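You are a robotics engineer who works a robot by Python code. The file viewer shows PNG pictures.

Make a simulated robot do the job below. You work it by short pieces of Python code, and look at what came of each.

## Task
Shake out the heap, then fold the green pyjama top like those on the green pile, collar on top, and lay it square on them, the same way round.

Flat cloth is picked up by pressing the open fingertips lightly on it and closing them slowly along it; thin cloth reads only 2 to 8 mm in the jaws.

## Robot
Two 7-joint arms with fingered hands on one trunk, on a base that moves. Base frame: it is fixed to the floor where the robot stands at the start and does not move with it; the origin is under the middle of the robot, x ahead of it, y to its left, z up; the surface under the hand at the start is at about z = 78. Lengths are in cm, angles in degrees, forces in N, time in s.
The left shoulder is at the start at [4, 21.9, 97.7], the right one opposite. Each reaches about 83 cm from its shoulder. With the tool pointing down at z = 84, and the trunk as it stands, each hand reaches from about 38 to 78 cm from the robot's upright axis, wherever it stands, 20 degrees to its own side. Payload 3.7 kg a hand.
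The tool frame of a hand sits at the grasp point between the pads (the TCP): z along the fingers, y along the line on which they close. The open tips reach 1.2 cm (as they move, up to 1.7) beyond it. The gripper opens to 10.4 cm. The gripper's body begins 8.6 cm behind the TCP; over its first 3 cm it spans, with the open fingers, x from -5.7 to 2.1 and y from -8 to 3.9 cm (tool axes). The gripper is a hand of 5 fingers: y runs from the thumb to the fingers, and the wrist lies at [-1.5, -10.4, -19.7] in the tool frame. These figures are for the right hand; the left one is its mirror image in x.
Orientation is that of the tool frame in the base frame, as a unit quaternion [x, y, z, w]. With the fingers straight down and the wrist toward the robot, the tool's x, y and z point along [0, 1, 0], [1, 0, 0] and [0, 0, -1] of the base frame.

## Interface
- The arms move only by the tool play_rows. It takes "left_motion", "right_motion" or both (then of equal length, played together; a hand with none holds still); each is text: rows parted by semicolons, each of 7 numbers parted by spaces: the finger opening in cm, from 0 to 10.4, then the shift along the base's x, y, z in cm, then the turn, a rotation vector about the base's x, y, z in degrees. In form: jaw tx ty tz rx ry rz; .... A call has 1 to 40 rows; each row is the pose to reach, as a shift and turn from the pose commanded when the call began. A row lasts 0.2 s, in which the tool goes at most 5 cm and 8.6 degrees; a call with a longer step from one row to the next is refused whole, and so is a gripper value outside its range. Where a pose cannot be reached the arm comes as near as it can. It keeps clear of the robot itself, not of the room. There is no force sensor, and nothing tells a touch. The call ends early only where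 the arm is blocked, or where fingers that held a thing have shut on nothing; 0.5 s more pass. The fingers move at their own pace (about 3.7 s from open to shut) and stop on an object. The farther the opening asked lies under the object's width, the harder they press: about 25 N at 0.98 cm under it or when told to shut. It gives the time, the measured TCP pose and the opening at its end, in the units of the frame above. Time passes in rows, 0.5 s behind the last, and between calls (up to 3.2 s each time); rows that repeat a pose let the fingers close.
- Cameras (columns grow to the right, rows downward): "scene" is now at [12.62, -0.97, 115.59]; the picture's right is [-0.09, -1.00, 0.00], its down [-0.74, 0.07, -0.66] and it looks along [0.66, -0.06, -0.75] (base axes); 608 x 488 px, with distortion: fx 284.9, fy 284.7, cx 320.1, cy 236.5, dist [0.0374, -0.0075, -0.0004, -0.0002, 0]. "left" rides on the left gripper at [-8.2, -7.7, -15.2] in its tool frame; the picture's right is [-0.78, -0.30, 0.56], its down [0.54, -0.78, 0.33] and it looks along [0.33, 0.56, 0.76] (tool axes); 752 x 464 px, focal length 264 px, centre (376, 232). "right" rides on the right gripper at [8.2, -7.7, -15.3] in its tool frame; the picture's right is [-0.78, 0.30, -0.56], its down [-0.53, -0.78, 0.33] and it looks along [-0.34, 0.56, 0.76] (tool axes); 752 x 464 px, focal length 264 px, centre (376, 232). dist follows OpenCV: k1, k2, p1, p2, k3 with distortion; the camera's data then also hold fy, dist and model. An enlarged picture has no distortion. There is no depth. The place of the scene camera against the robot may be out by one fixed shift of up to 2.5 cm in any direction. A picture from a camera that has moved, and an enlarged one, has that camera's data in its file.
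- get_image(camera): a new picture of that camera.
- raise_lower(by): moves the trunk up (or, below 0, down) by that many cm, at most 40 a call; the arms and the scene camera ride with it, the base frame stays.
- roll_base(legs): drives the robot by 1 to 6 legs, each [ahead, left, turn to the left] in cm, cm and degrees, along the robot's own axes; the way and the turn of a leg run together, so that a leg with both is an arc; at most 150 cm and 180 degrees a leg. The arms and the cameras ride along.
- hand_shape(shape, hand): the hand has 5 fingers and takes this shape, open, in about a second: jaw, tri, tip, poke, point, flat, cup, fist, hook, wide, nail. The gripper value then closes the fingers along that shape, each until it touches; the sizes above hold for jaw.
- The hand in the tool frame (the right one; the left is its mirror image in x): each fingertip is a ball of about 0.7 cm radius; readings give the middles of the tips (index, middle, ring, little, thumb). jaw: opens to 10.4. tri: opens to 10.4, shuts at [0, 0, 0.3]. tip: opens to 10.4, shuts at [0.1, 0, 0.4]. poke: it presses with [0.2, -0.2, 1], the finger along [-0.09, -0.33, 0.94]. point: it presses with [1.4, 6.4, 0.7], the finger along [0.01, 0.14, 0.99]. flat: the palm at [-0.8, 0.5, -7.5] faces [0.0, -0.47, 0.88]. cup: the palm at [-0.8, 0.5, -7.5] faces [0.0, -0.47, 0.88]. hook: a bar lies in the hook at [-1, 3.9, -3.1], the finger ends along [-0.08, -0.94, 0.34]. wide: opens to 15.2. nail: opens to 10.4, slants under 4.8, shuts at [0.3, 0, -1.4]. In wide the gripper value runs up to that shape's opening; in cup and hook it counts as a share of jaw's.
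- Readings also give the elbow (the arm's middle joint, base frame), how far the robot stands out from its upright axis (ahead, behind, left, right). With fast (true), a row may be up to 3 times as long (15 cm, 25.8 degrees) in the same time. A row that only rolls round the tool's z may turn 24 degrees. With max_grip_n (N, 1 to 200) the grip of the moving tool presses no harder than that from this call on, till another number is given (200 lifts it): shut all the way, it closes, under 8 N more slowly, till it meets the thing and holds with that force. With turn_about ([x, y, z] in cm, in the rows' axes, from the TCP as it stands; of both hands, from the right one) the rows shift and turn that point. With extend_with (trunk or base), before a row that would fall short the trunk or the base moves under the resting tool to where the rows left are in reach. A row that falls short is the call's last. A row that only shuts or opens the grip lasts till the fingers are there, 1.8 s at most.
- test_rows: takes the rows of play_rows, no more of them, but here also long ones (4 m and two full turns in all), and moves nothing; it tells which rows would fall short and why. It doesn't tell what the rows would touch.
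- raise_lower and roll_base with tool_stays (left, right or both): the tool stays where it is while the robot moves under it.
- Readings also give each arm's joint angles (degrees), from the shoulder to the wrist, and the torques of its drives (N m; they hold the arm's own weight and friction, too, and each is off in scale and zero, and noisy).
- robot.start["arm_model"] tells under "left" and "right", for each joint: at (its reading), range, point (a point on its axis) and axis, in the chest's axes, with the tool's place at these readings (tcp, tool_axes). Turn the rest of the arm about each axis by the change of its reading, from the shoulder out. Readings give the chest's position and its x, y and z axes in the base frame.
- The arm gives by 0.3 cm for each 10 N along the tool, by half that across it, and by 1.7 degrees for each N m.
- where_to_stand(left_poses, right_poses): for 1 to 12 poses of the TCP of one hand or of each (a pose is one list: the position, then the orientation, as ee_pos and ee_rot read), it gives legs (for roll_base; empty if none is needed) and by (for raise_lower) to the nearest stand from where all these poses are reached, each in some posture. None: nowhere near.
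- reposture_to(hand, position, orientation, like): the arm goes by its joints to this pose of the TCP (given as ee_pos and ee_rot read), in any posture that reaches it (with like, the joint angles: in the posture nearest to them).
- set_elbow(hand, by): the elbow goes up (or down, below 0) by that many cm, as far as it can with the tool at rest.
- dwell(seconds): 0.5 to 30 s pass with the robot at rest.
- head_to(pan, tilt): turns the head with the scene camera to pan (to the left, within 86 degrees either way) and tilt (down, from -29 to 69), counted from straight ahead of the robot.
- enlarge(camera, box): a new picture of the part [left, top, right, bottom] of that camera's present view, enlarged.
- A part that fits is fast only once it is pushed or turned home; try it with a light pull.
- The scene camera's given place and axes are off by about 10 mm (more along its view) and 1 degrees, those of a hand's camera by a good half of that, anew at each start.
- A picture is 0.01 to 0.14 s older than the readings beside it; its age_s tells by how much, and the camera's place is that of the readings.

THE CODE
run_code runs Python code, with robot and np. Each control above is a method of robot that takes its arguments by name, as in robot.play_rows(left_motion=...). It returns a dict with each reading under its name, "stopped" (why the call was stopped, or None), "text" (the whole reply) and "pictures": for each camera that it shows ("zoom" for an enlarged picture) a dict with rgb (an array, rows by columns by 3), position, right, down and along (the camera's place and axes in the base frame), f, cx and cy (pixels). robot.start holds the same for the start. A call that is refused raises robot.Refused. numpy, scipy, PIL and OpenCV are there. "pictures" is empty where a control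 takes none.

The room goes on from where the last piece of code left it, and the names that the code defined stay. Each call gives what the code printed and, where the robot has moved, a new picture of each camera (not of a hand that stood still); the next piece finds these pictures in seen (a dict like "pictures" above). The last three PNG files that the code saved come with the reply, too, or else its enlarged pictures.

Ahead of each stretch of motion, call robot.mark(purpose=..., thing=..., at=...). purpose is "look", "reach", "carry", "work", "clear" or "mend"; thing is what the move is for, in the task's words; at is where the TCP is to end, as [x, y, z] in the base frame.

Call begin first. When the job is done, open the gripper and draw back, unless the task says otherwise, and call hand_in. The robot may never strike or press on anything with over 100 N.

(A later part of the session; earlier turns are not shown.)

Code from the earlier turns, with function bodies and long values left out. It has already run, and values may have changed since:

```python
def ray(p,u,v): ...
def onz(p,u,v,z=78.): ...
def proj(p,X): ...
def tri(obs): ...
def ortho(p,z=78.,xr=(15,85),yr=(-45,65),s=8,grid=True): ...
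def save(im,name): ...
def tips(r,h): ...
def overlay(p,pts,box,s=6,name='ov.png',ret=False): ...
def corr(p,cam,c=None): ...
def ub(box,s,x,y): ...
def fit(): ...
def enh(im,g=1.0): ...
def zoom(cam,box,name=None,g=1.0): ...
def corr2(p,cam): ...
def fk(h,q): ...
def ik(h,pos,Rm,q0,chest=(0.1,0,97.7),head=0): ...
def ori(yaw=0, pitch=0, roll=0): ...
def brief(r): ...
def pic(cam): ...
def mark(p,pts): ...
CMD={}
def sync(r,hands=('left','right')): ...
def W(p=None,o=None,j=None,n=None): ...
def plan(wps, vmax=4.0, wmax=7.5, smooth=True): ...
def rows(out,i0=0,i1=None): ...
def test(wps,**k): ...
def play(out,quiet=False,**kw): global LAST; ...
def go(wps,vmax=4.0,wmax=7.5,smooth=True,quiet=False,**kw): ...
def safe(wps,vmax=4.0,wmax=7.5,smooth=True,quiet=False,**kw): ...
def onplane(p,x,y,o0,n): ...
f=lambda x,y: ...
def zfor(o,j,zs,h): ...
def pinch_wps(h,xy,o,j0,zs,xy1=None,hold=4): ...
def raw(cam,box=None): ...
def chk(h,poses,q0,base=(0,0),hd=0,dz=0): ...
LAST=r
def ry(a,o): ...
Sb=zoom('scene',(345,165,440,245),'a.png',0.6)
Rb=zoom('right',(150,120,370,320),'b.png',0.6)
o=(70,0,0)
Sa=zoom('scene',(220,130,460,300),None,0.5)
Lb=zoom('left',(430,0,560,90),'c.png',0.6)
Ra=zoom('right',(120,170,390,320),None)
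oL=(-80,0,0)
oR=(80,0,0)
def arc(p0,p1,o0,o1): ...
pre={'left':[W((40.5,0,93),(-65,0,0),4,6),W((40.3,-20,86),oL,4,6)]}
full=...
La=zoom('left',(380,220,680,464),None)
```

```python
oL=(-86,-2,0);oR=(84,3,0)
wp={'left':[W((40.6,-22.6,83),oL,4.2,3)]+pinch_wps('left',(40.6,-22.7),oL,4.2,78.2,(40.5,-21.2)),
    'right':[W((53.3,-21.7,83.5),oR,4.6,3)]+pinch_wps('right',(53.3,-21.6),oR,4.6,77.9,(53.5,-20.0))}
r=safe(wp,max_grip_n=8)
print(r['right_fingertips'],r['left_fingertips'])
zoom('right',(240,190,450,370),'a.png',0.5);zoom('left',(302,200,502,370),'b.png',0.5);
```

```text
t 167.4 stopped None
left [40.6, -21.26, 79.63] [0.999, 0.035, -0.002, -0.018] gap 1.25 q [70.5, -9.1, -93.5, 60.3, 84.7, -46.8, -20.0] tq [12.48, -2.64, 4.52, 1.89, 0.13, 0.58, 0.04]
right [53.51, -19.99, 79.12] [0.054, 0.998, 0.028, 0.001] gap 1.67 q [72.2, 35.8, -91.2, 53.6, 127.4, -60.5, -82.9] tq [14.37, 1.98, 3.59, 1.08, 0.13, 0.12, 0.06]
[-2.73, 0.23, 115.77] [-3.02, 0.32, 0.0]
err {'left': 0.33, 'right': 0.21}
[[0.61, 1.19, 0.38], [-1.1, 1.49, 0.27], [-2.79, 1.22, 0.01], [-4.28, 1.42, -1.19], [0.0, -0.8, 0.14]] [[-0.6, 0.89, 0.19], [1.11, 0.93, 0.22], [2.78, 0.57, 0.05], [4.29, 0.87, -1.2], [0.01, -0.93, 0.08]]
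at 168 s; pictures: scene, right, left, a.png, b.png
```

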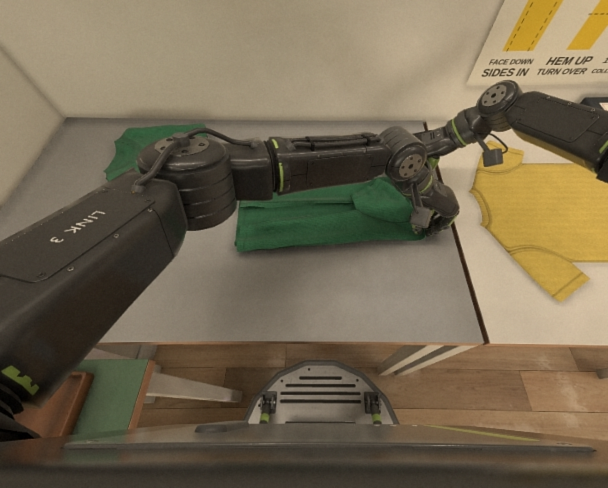

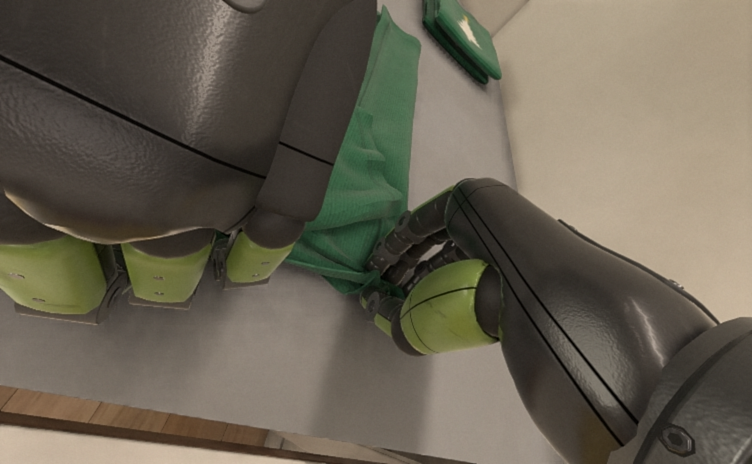

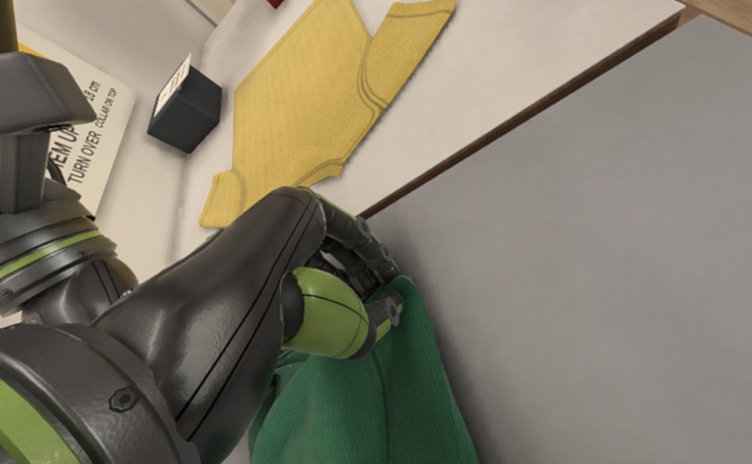

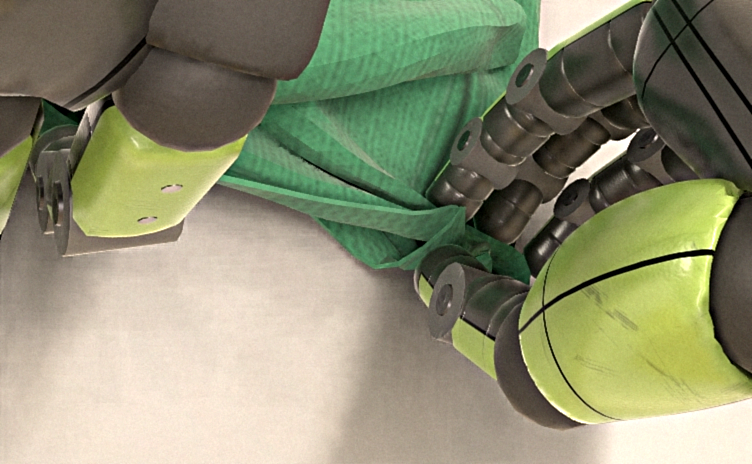

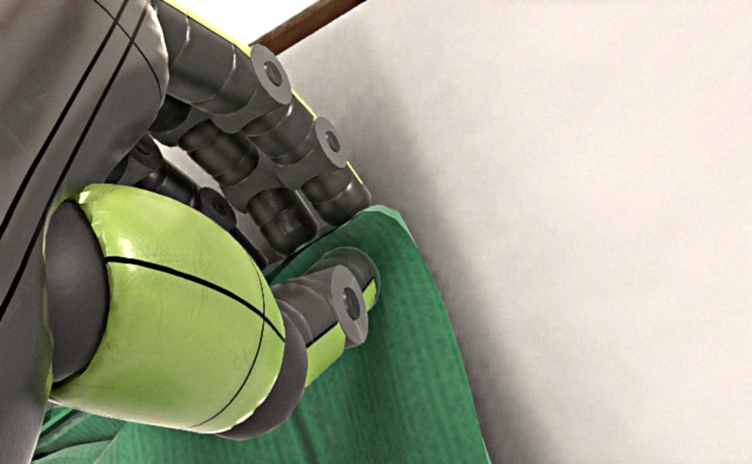

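```python
robot.mark(purpose='work',thing='green pyjama top (fold it in half, collar on top)',at=[51.5,16,82.6])
AL=arc((40.5,-21.2),(38.4,15.8),oL,(-82,28,0));AR=arc((53.5,-20),(51.5,16.0),oR,(76,-5,0))
r=safe({'left':AL[:3],'right':AR[:3]})
zoom('right',(200,130,470,400),'a.png',0.5);zoom('left',(282,200,552,464),'b.png',0.5);
```

```text
t 169.7 stopped None
left [40.0, -11.59, 90.38] [0.998, 0.043, 0.001, 0.051] gap 0.72 q [77.7, 15.7, -87.0, 92.7, 85.9, -47.8, -11.4] tq [15.91, -0.83, 7.39, 1.66, 0.07, 0.82, 0.1]
right [52.96, -10.66, 90.32] [0.071, 0.997, 0.009, 0.001] gap 1.22 q [86.3, 34.0, -94.9, 71.5, 119.9, -57.1, -55.4] tq [15.87, 0.45, 6.55, 0.2, 0.71, 0.34, 0.04]
[-2.61, 0.36, 115.87] [-3.02, 0.32, 0.0]
err {'left': 0.09, 'right': 0.03}
at 170 s; pictures: scene, right, left, a.png, b.png
```

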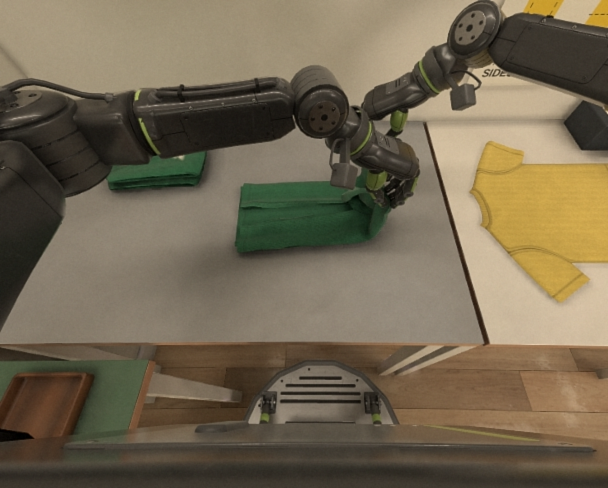

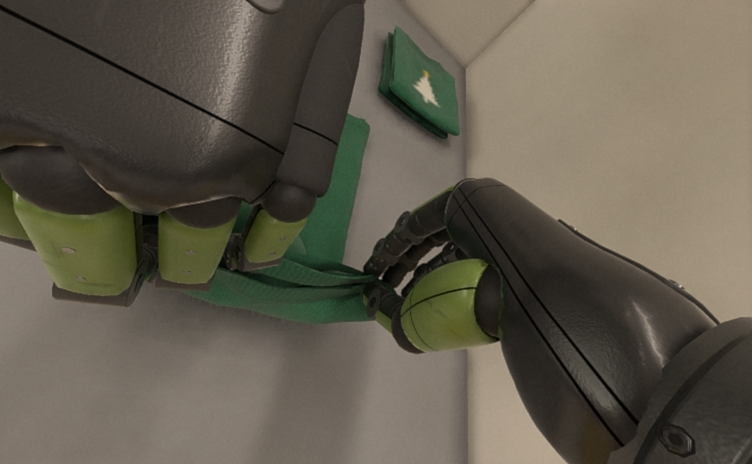

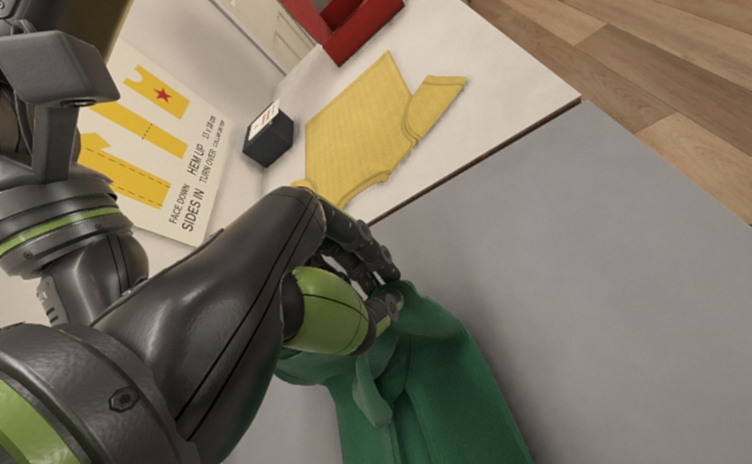

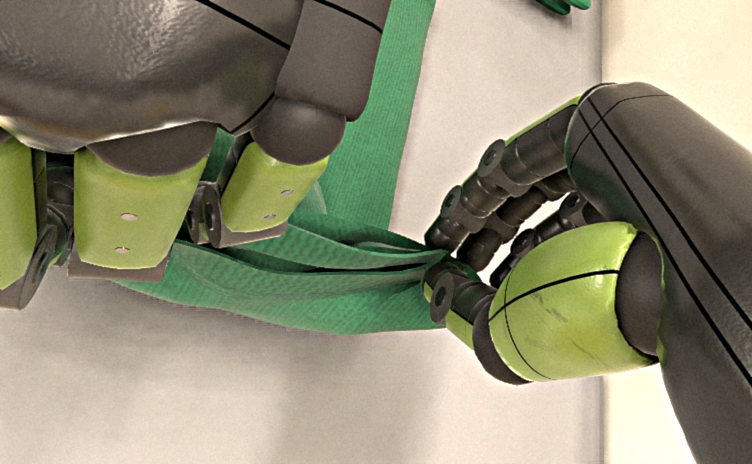

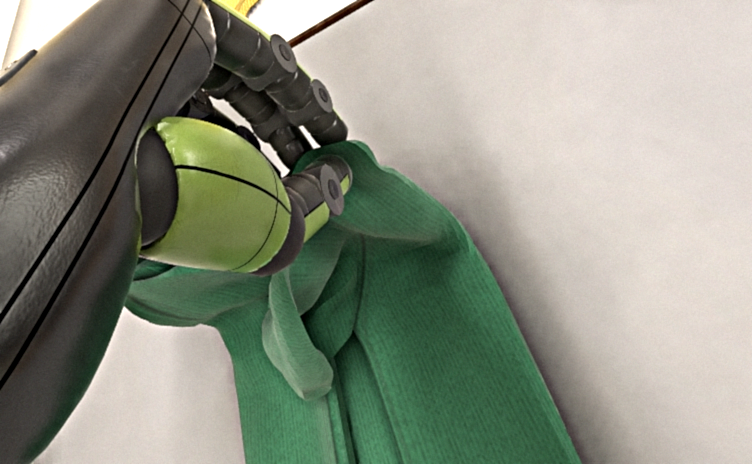

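```python
r=safe({'left':AL[3:],'right':AR[3:]})
Sa=zoom('scene',(200,130,380,280),'a.png',0.5);zoom('right',(200,130,470,464),'b.png',0.5);zoom('left',(282,100,652,400),'c.png',0.5);
```

```text
t 174.7 stopped None
left [38.4, 15.73, 82.62] [0.969, 0.067, 0.015, 0.239] gap 0.72 q [41.0, 60.0, -63.7, 97.9, 132.6, -45.2, -84.4] tq [10.6, 5.94, 6.42, 3.23, 0.65, 0.2, 0.14]
right [51.48, 16.09, 82.57] [0.12, 0.992, -0.046, -0.006] gap 1.22 q [78.0, -10.3, -95.8, 39.9, 101.9, -50.5, -32.5] tq [16.75, -1.07, 4.01, 1.25, 0.28, 0.65, 0.07]
[-2.65, 0.6, 115.84] [-3.02, 0.32, 0.0]
err {'left': 0.07, 'right': 0.1}
at 175 s; pictures: scene, right, left, a.png, b.png, c.png
```

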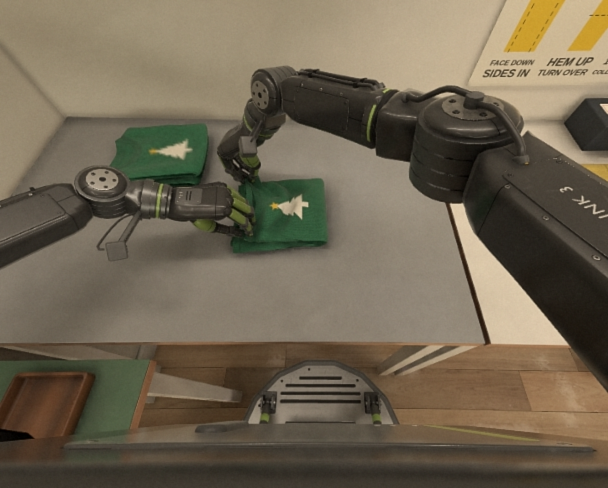

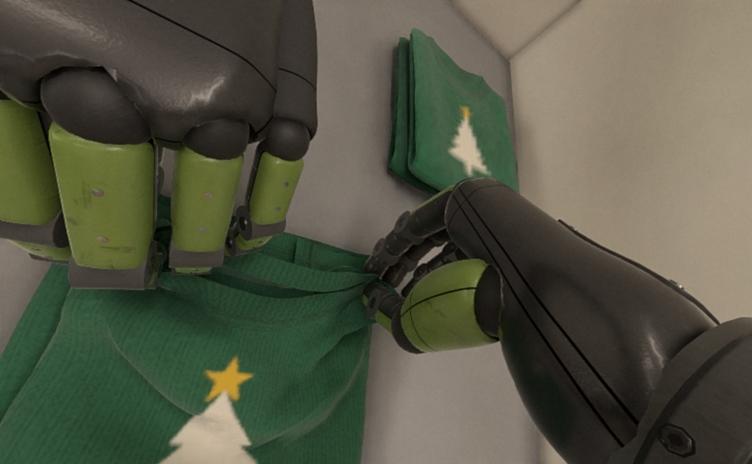

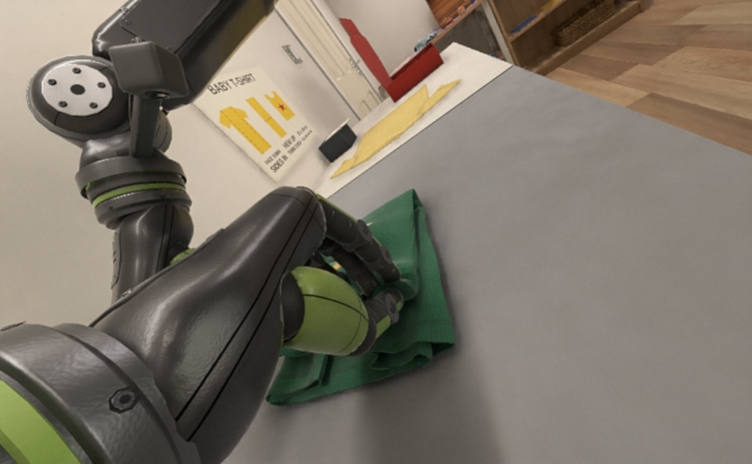

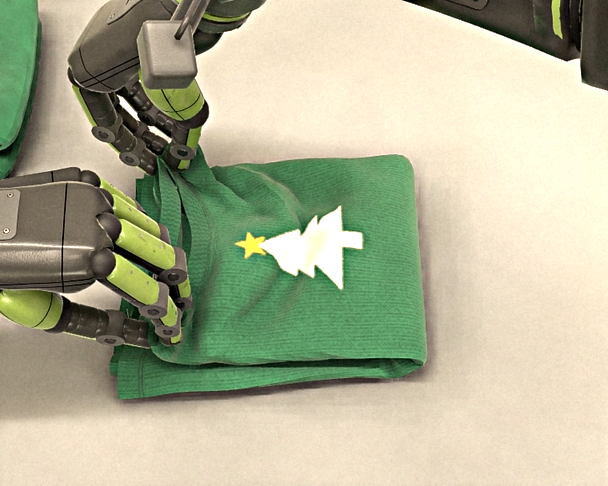

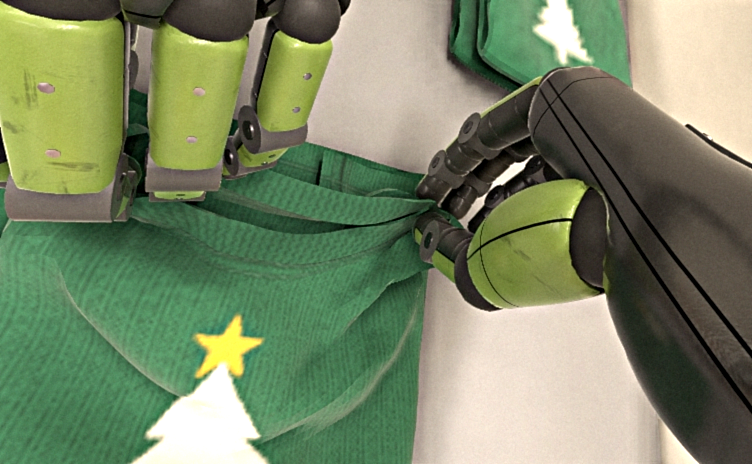

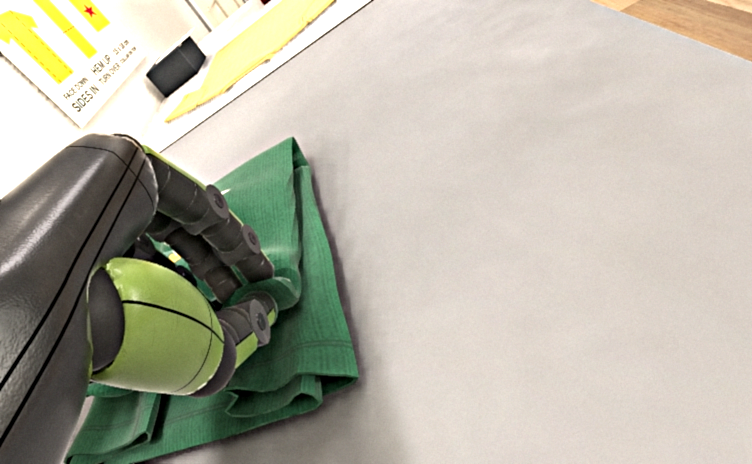

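```python
Rn=pic('right');Ln=pic('left')
print('star',tri([(Sa,251,244),(Rn,229,380)]))
save(enh(ortho(Sa,z=81,xr=(30,60),yr=(-8,26),s=20),0.5),'a.png')
print(onz(Sa,118,399,79.3),onz(Sa,425,365,80),onz(Sa,412,160,81))
```

```text
star (array([43.98, 10.01, 84.02]), [0.33, 0.33])
[35.28 18.51 79.3 ] [37.32 -0.66 80.  ] [53.57  0.02 81.  ]
at 176 s; pictures: a.png
```

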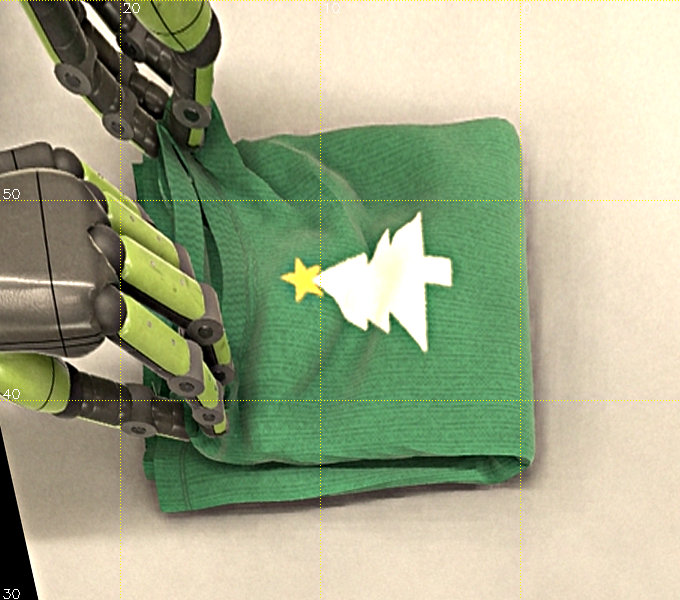

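```python
r=safe({'left':[W((37.9,15.9,82.3),(-82,24,0),1.5,2),W((37.8,16.4,82.3),(-82,16,0),3.2,4),W((37.6,21,82.3),(-82,10,0),None,4),W((37,25,88),(-60,8,0),4,4)],
        'right':[W((51.5,16.1,82.2),(76,-4,0),1.8),W((51.5,16.6,82.2),(76,0,0),3.4),W((51.3,21.2,82.2),(72,2,0)),W((49,17,90),(50,10,0),4)]},quiet=True)
r=safe({'right':[W((44,-12,92),(25,12,0),4,8)]})
Sa=zoom('scene',(200,140,360,270),'a.png',0.5)
save(enh(ortho(Sa,z=81.5,xr=(30,60),yr=(-8,26),s=20),0.5),'b.png');La=zoom('left',(380,60,700,330),'c.png',0.5)
```

```text
t 183.0 stopped None
left [36.96, 24.83, 88.04] [0.963, 0.259, 0.018, 0.069] gap 3.99 q [56.9, 79.5, -72.9, 117.4, 102.5, -38.5, -35.6] tq [7.74, 4.96, 6.86, 1.66, 0.3, 0.77, 0.02]
right [43.97, -11.96, 91.99] [0.534, 0.839, 0.087, 0.054] gap 3.88 q [76.3, 55.2, -88.4, 126.1, 37.3, -55.8, 60.0] tq [12.07, 1.06, 5.91, 1.79, -0.61, 0.48, -0.02]
[-2.77, 0.43, 115.85] [-3.02, 0.32, 0.0]
err {'right': 0.05}
at 183 s; pictures: scene, right, left, a.png, b.png, c.png
```

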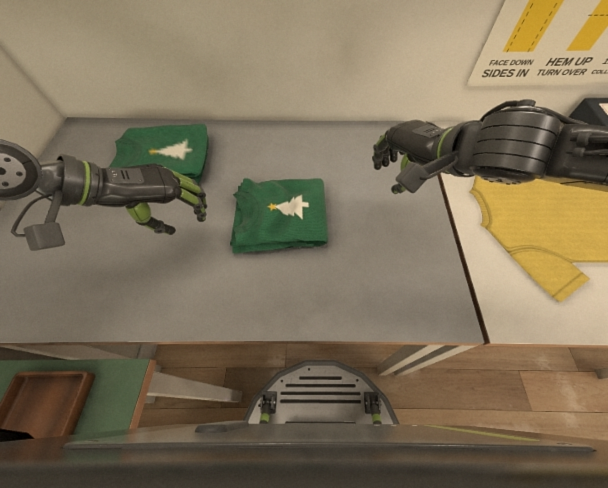

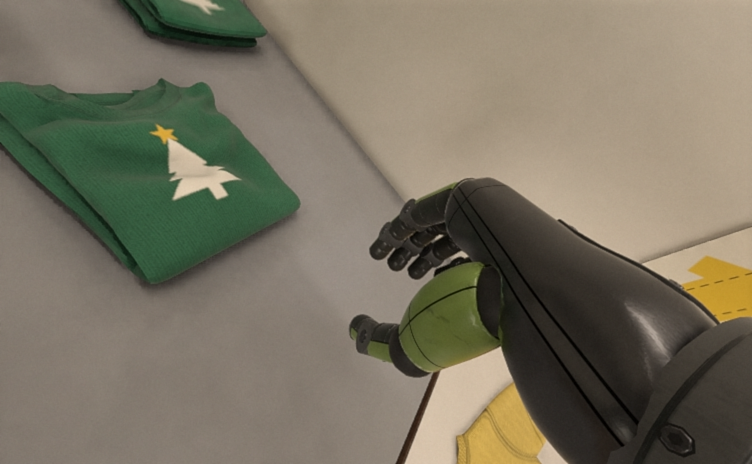

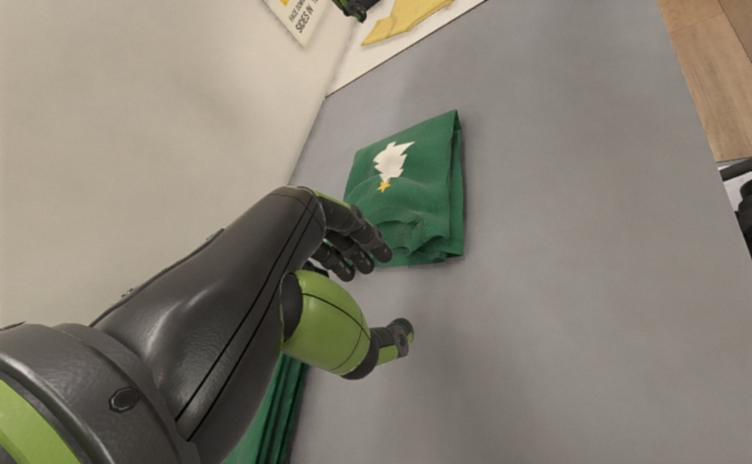

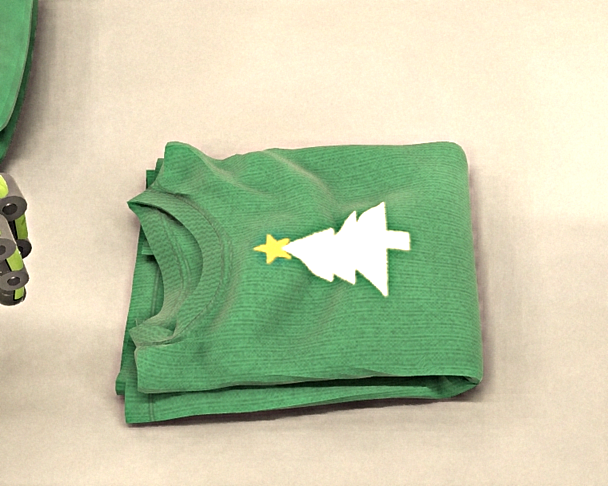

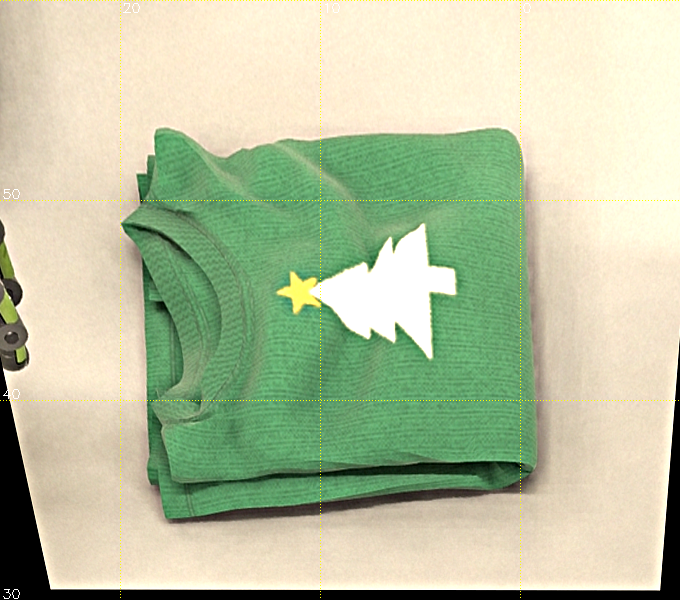

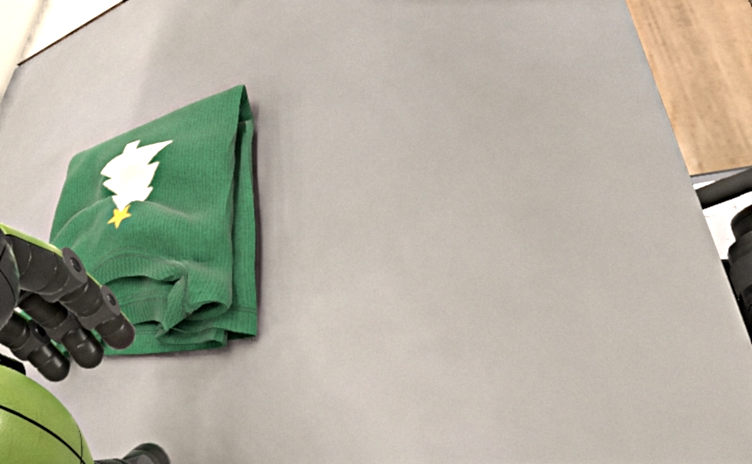

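```python
Lc=zoom('left',(365,100,495,280),'a.png',0.5);Rc=zoom('right',(0,60,310,300),'b.png',0.5)
Rn=pic('right');Ln=pic('left')
for n_,ob in [('star',[(Sa,272,247),(Rn,164,132),(Ln,384,185)]),('hemN',[(Sa,126,423),(Ln,464,255)]),('shN',[(Sa,138,391),(Ln,452,238)]),('foldN',[(Sa,478,378),(Ln,456,110)]),('treeN',[(Sa,387,296),(Rn,172,199),(Ln,414,142)]),('treeF',[(Sa,385,202),(Rn,240,179)]),('neckF',[(Sa,128,201),(Rn,162,79)]),('shF',[(Sa,168,143),(Rn,203,82)])]:
    print(n_,tri(ob))
```

```text
star (array([44.62, 10.58, 82.37]), [0.37, 0.46, 0.23])
hemN (array([35.52, 18.65, 78.74]), [0.02, 0.02])
shN (array([36.21, 17.62, 80.73]), [0.2, 0.2])
foldN (array([37.34, -0.61, 80.56]), [0.03, 0.03])
treeN (array([41.72,  4.12, 81.76]), [0.3, 0.49, 0.28])
treeF (array([49.21,  4.73, 80.51]), [0.33, 0.33])
neckF (array([50.7 , 20.81, 78.83]), [0.31, 0.31])
shF (array([53.61, 18.29, 80.88]), [0.31, 0.31])
at 183 s; pictures: a.png, b.png
```

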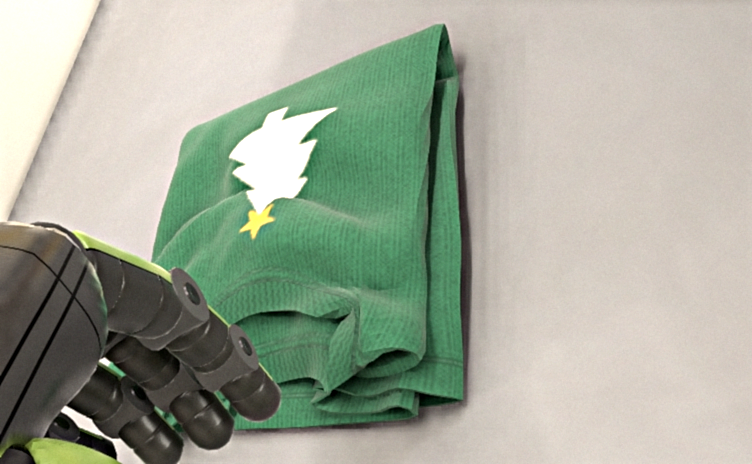

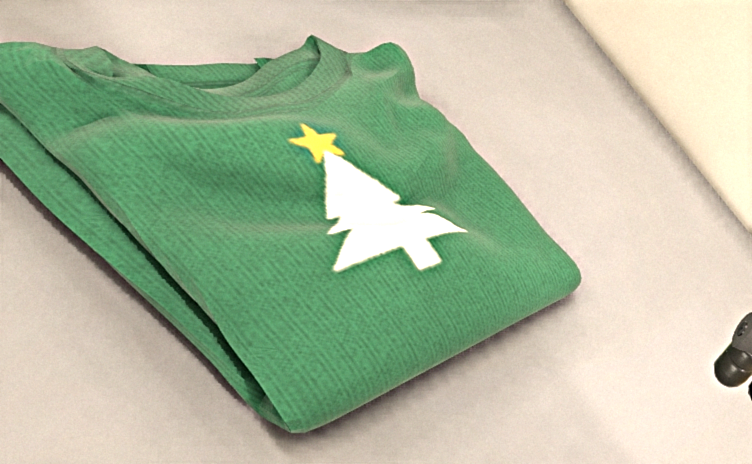

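```python
qR=np.array(LAST['right_joint angles']);qL=np.array(LAST['left_joint angles'])
for base,dz in [((-25.3,0.3),0),((-25.3,0.3),-10),((-30,0.3),-10),((-30,0.3),0)]:
    print('edge',base,dz)
    chk('right',[((12,1.5,79),(25,68,0)),((17,3.2,79),(25,68,0)),((24,3.2,100),(25,55,0))],[40,50,-85,120,-20,-50,90],base,0,dz)
    chk('left',[((11,16.5,79),(-25,68,0)),((16,14.8,79),(-25,68,0)),((23,14.8,100),(-25,55,0))],[40,50,-85,120,-20,-50,90],base,0,dz)
for base,hd,dz in [((1,3),12,-8),((1,3),16,-8),((0,0.3),15,-8),((1,3),14,0)]:
    print('pile',base,hd,dz)
    chk('right',[((67.5,33,101),(26,58,0)),((56,32.3,84.5),(26,50,0))],[70,10,-85,70,0,-40,90],base,hd,dz)
    chk('left',[((66.5,44.6,101),(-24,58,0)),((55,43.9,84.5),(-24,50,0))],[70,40,-85,70,40,-40,40],base,hd,dz)
Sn=pic('scene')
print([onz(Sn,u,v,78.1) for u,v in [(200,343),(300,343),(400,343.5)]])
Se=zoom('scene',(200,310,340,380),'a.png',0.3)
save(enh(ortho(Se,z=78.1,xr=(12,24),yr=(-4,22),s=30),0.3),'a.png')
```

```text
edge (-25.3, 0.3) 0
   r (12, 1.5, 79) (25, 68, 0) [  31.   28. -106.   98.  -88.  -78.  121.] 0.0
   r (17, 3.2, 79) (25, 68, 0) [  35.   24. -103.   91.  -84.  -74.  124.] 0.0
   r (24, 3.2, 100) (25, 55, 0) [ 67.  32. -94. 124. -28. -69.  94.] 0.0
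   l (11, 16.5, 79) (-25, 68, 0) [  33.   54. -109.  102.  -99.  -81.  141.] 0.0
   l (16, 14.8, 79) (-25, 68, 0) [  37.   50. -107.   98.  -95.  -76.  143.] 0.0
   l (23, 14.8, 100) (-25, 55, 0) [  72.   68. -101.  133.  -42.  -46.  113.] 0.0
edge (-25.3, 0.3) -10
   r (12, 1.5, 79) (25, 68, 0) [ 31.  35. -96. 119. -82. -70. 104.] 0.0
   r (17, 3.2, 79) (25, 68, 0) [ 35.  31. -93. 112. -76. -66. 107.] 0.0
   r (24, 3.2, 100) (25, 55, 0) [ 72.  31. -79. 130.  -9. -71.  79.] 0.0
   l (11, 16.5, 79) (-25, 68, 0) [  33.   67. -100.  124.  -96.  -70.  133.] 0.0
   l (16, 14.8, 79) (-25, 68, 0) [ 37.  62. -97. 120. -90. -65. 133.] 0.0
   l (23, 14.8, 100) (-25, 55, 0) [ 84.  72. -91. 139. -12. -43.  96.] 0.0
edge (-30, 0.3) -10
   r (12, 1.5, 79) (25, 68, 0) [ 35.  34. -94. 114. -77. -66. 108.] 0.0
   r (17, 3.2, 79) (25, 68, 0) [ 40.  30. -91. 106. -74. -62. 111.] 0.0
   r (24, 3.2, 100) (25, 55, 0) [ 77.  32. -83. 121.  -8. -63.  84.] 0.0
   l (11, 16.5, 79) (-25, 68, 0) [ 37.  65. -97. 119. -92. -65. 136.] 0.0
   l (16, 14.8, 79) (-25, 68, 0) [ 41.  59. -95. 113. -87. -60. 136.] 0.0
   l (23, 14.8, 100) (-25, 55, 0) [ 90.  67. -97. 129. -14. -38. 101.] 0.0
edge (-30, 0.3) 0
   r (12, 1.5, 79) (25, 68, 0) [  35.   27. -104.   93.  -85.  -74.  125.] 0.0
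   r (17, 3.2, 79) (25, 68, 0) [  39.   23. -102.   85.  -82.  -70.  129.] 0.0
   r (24, 3.2, 100) (25, 55, 0) [ 73.  31. -96. 115. -26. -62.  99.] 0.0
   l (11, 16.5, 79) (-25, 68, 0) [  37.   52. -108.   98.  -96.  -77.  145.] 0.0
   l (16, 14.8, 79) (-25, 68, 0) [  41.   47. -106.   92.  -92.  -72.  147.] 0.0
   l (23, 14.8, 100) (-25, 55, 0) [  78.   63. -104.  124.  -42.  -43.  118.] 0.0
pile (1, 3) 12 -8
   r (67.5, 33, 101) (26, 58, 0) [ 81.  -6. -85.  57. -18. -49.  94.] 0.0
   r (56, 32.3, 84.5) (26, 50, 0) [ 64.  -4. -93.  74. -24. -66.  98.] 0.0
   l (66.5, 44.6, 101) (-24, 58, 0) [ 87.  48. -96.  58.  28.  29.  64.] 0.0
   l (55, 43.9, 84.5) (-24, 50, 0) [ 64.  64. -88.  80.  38.  26.  39.] 0.0
pile (1, 3) 16 -8
   r (67.5, 33, 101) (26, 58, 0) [ 80.  -0. -84.  63. -17. -53.  93.] 0.0
   r (56, 32.3, 84.5) (26, 50, 0) [ 64.   1. -92.  78. -25. -69.  97.] 0.0
   l (66.5, 44.6, 101) (-24, 58, 0) [ 88.  40. -97.  52.  27.  32.  66.] 0.0
   l (55, 43.9, 84.5) (-24, 50, 0) [ 66.  57. -89.  76.  34.  26.  44.] 0.0
pile (0, 0.3) 15 -8
   r (67.5, 33, 101) (26, 58, 0) [ 82.  -8. -86.  50. -18. -47.  96.] 0.0
   r (56, 32.3, 84.5) (26, 50, 0) [ 66.  -6. -93.  68. -23. -65.  99.] 0.0
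   l (66.5, 44.6, 101) (-24, 58, 0) [ 88.  38. -99.  40.  25.  39.  71.] 0.0
   l (55, 43.9, 84.5) (-24, 50, 0) [ 69.  57. -92.  69.  32.  32.  48.] 0.0
pile (1, 3) 14 0
   r (67.5, 33, 101) (26, 58, 0) [ 73.  -5. -89.  54. -28. -50. 104.] 0.0
   r (56, 32.3, 84.5) (26, 50, 0) [ 57.  -5. -97.  63. -34. -63. 107.] 0.0
   l (66.5, 44.6, 101) (-24, 58, 0) [ 76.  41. -91.  48.  29.  36.  57.] 0.0
   l (55, 43.9, 84.5) (-24, 50, 0) [ 55.  53. -85.  66.  36.  34.  37.] 0.0
[array([18.23, 21.7 , 78.1 ]), array([18.09,  4.32, 78.1 ]), array([ 18.  , -13.16,  78.1 ])]
at 183 s; pictures: a.png
```

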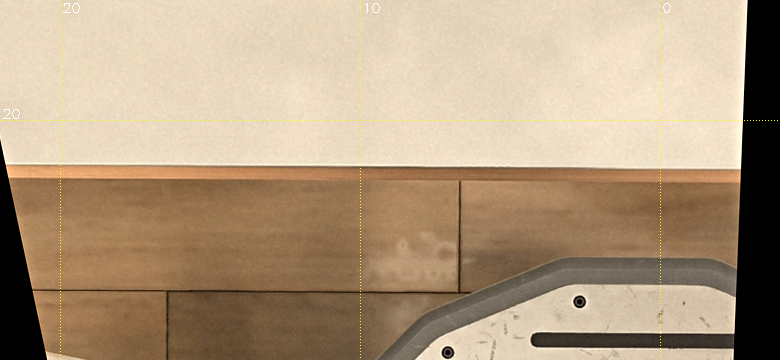

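```python
robot.mark(purpose='carry',thing='folded green pyjama top (slide it to the table edge to grip under it)',at=[20.8,9,79.7])
o=(86,0,0)
r=safe({'right':[W((43,4,88),(70,3,0),7.5,7),W((42.6,8.8,85),o,8,3),W((42.6,9,81.5),o,8,3),W((42.6,9,79.75),o,8,3),W((39.1,9,79.75),o,8,5)],
        'left':[W((35,29,90),(-45,15,0),5),W(n=3),W(n=3),W(n=3),W(n=5)]})
print(r['right_fingertips'])
Sa=zoom('scene',(200,140,380,290),'a.png',0.5);La=zoom('left',(380,40,720,330),'c.png',0.5)
```

```text
t 188.3 stopped None
left [35.02, 28.95, 90.05] [0.916, 0.379, 0.048, 0.121] gap 4.83 q [52.6, 94.0, -74.6, 125.0, 105.6, -21.4, -32.3] tq [4.81, 7.13, 6.05, 0.9, 0.26, 1.01, 0.03]
right [39.13, 9.07, 79.91] [0.036, 0.999, -0.002, 0.001] gap 8.06 q [75.4, 16.0, -101.0, 88.7, 85.2, -38.9, -15.4] tq [13.45, -0.12, 5.19, 2.55, 0.27, 0.54, 0.15]
[-2.77, 0.58, 115.91] [-3.02, 0.32, 0.0]
err {'right': 0.18, 'left': 0.07}
[[0.58, 4.63, 0.43], [-1.1, 4.75, 0.45], [-2.73, 4.78, 0.08], [-4.23, 4.62, -1.39], [-0.01, -4.78, 0.29]]
at 188 s; pictures: scene, right, left, a.png, c.png
```

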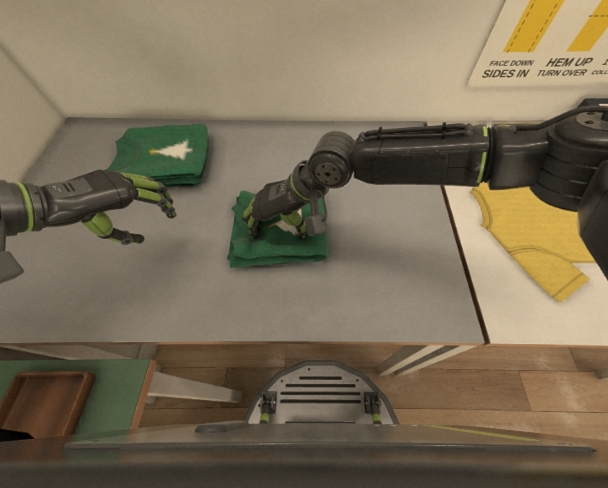

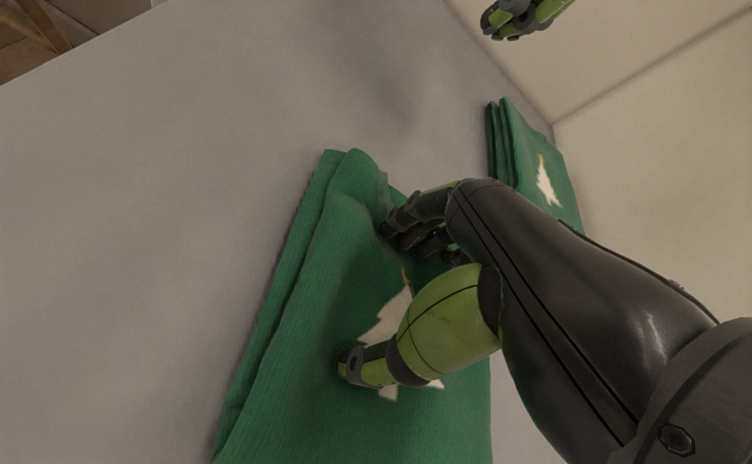

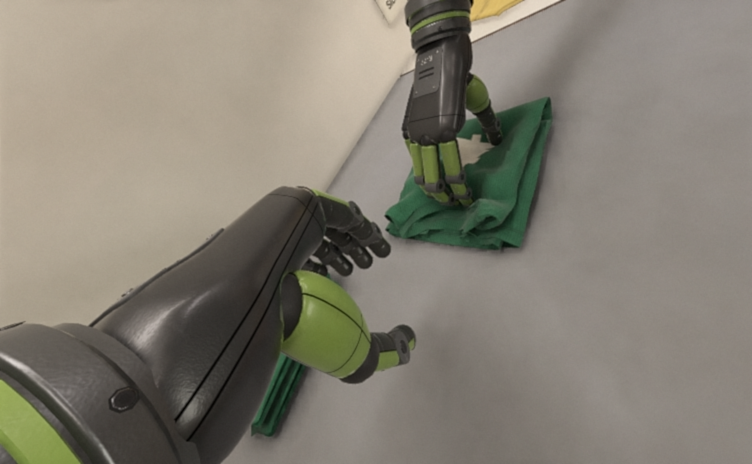

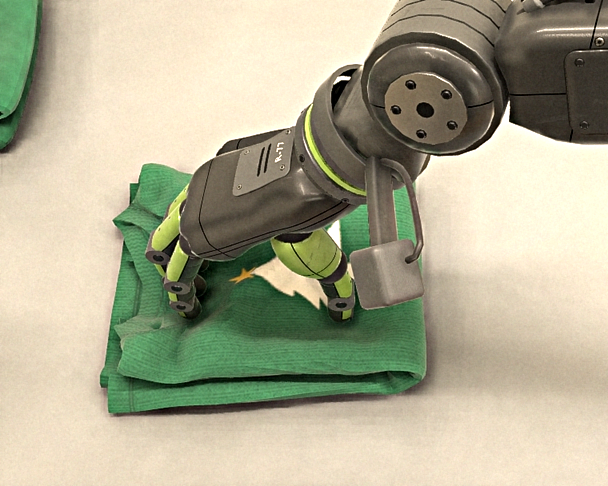

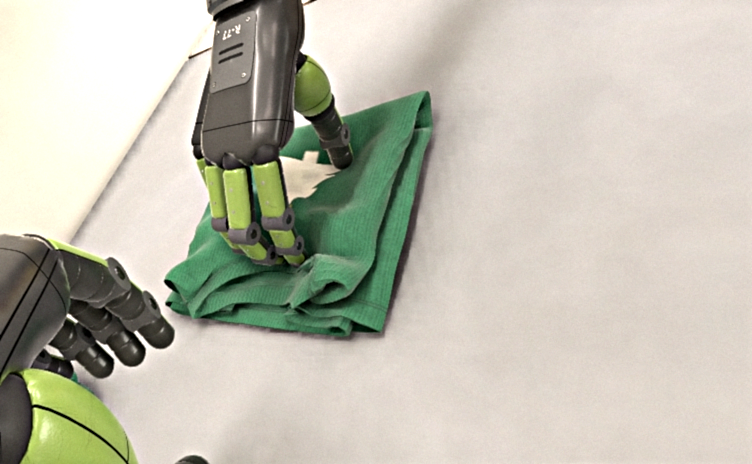

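```python
print(onz(Sa,109,412,78.7),onz(Sa,420,385,79))
r=robot.roll_base(legs=[[-18.3,0,0]]);LAST=r;brief(r);sync(r)
Sn=pic('scene');uv=proj(Sn,[22,9,79]);Sa=zoom('scene',(int(uv[0]-90),int(uv[1]-80),int(uv[0]+90),int(uv[1]+64)),None)
save(enh(ortho(Sa,z=78.4,xr=(8,40),yr=(-8,26),s=20),0.5),'a.png')
```

```text
[32.44 18.81 78.7 ] [34.12 -0.35 79.  ]
t 194.3 stopped stopped in leg 1: the robot was blocked (the scanner: something stands in the base's way); the commanded pose is now the measured one
left [23.86, 28.99, 90.03] [0.916, 0.379, 0.048, 0.121] gap 4.83 q [52.6, 94.1, -74.6, 125.0, 105.6, -21.4, -32.3] tq [5.4, 6.7, 6.37, 1.62, 0.21, 0.92, 0.06]
right [27.95, 9.04, 80.0] [0.036, 0.999, -0.002, 0.0] gap 7.49 q [75.5, 16.1, -100.9, 88.9, 85.2, -39.0, -15.3] tq [13.9, 0.3, 5.59, 2.29, 0.23, 0.58, 0.05]
[-13.91, 0.6, 115.91] [-14.15, 0.11, -0.1]
at 194 s; pictures: scene, right, left, a.png
```

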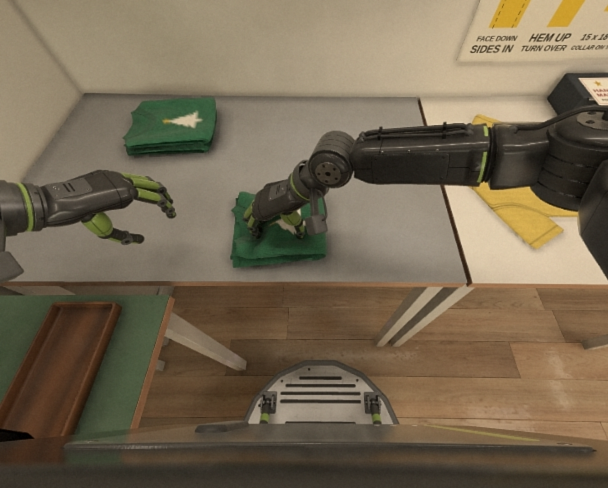

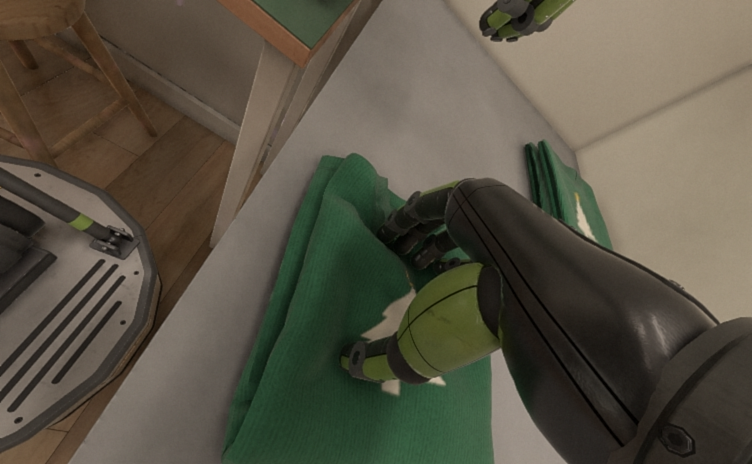

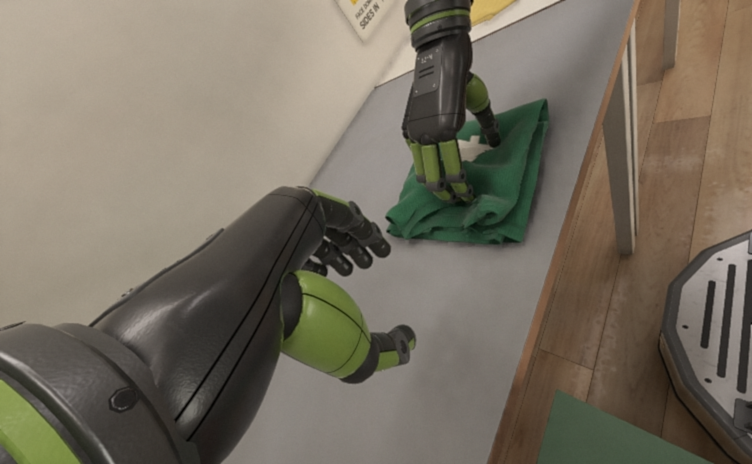

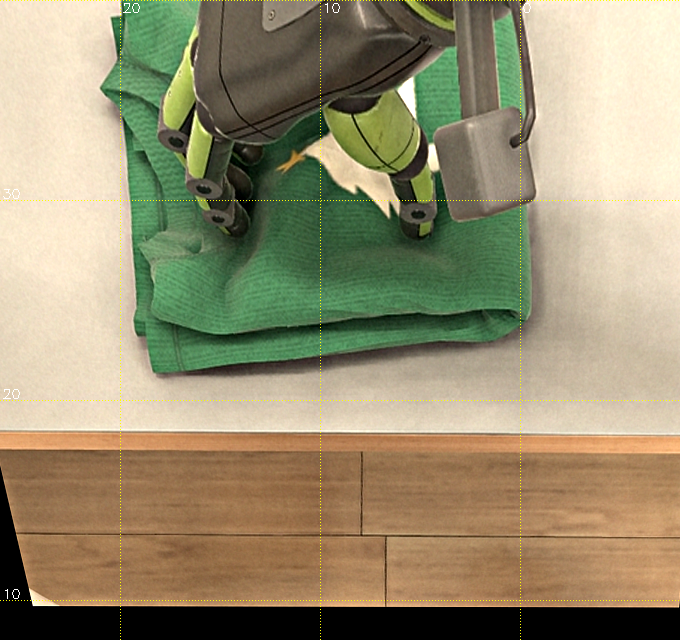

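```python
print(LAST['text'][-500:])
Rn=pic('right');print(onz(Rn,153,135,0),onz(Rn,33,66,0),onz(Rn,50,163,0),onz(Rn,50,163,15))
robot.mark(purpose='look',thing='what blocks the base',at=[28,9,80])
r=robot.head_to(pan=80,tilt=68);LAST=r
Sn=pic('scene');save(ortho(Sn,z=0,xr=(-90,40),yr=(-30,90),s=6),'a.png')
Ra=zoom('right',(0,0,260,220),'b.png',0.3)
```

```text
joint torques: [13.9, 0.3, 5.59, 2.29, 0.23, 0.58, 0.05]
right_elbow: [19.89, -28.49, 107.79]
trunk travel left (down, up): [-39.7, 7.5]
robot x, y, heading: [-14.15, 0.11, -0.1]
stands out: [48.0, 35.0, 60.0, 35.0]
chest position: [-13.91, 0.6, 115.91]
chest axes: [[1.0, -0.0002, -0.0014], [0.0002, 1.0, -0.0019], [0.0014, 0.0019, 1.0]]
head pan, tilt: [0.0, 57.9]
stopped in leg 1: the robot was blocked (the scanner: something stands in the base's way); the commanded pose is now the measured one
[-20.5   55.68   0.  ] [-51.19  56.29   0.  ] [-31.    33.24   0.  ] [-23.03  28.31  15.  ]
at 196 s; pictures: scene, a.png, b.png
```

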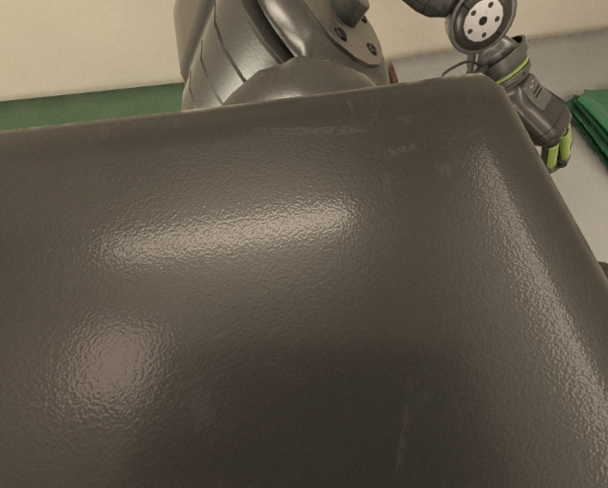

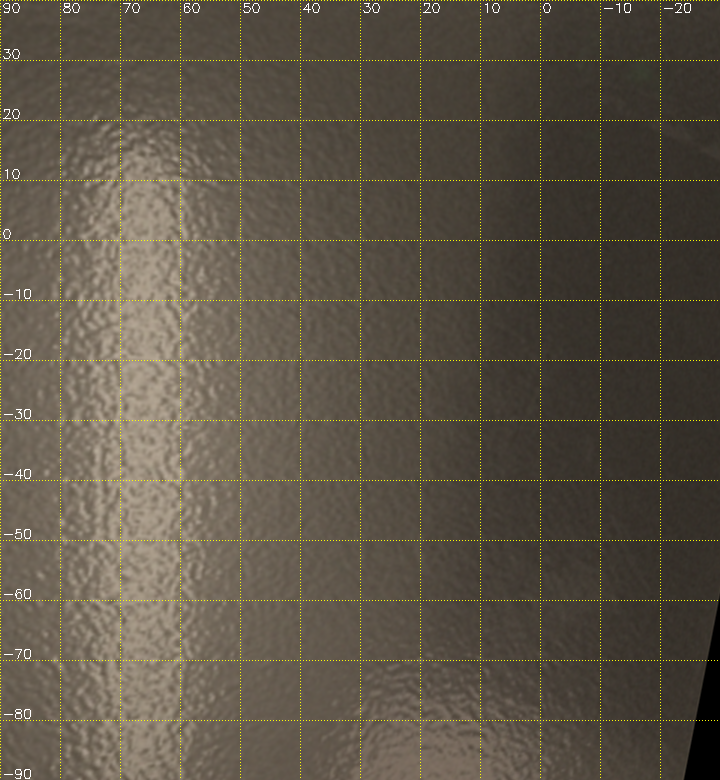

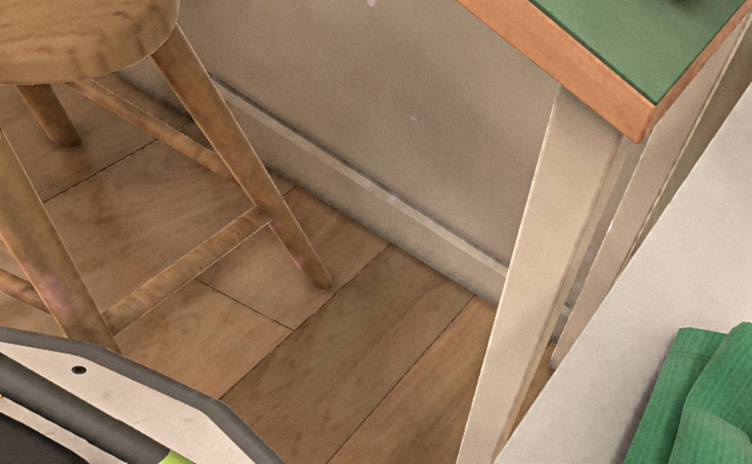

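```python
robot.mark(purpose='carry',thing='folded green pyjama top (slide it to the table edge to grip under it)',at=[20.3,9,79.9])
CMD['right']['j']=8
r=robot.head_to(pan=8,tilt=60)
r=safe({'right':[W((24,9,79.85),(84.5,0,0),None,4),W((20.35,9,79.85),(83,0,0),None,5),W((20.4,9,82.5),None,None,3),W((22,6,88),(65,10,0),7,4)]})
Sn=pic('scene');uv=proj(Sn,[22,9,79]);Sa=zoom('scene',(int(uv[0]-90),int(uv[1]-72),int(uv[0]+90),int(uv[1]+72)),None)
save(enh(ortho(Sa,z=78.4,xr=(8,40),yr=(-8,26),s=20),0.5),'a.png')
```

```text
t 201.8 stopped None
left [23.88, 29.01, 90.01] [0.916, 0.379, 0.048, 0.122] gap 4.83 q [52.6, 94.1, -74.6, 124.9, 106.0, -21.5, -32.5] tq [5.46, 6.06, 6.45, 1.45, 0.09, 0.93, 0.09]
right [22.01, 6.06, 87.93] [0.216, 0.973, 0.085, 0.018] gap 7.22 q [71.6, 31.6, -92.2, 122.9, 44.2, -47.9, 37.3] tq [12.18, 0.35, 5.96, 3.31, -0.54, 0.57, 0.08]
[-13.94, 0.55, 115.84] [-14.15, 0.11, -0.1]
err {'right': 0.09}
at 202 s; pictures: scene, right, a.png
```

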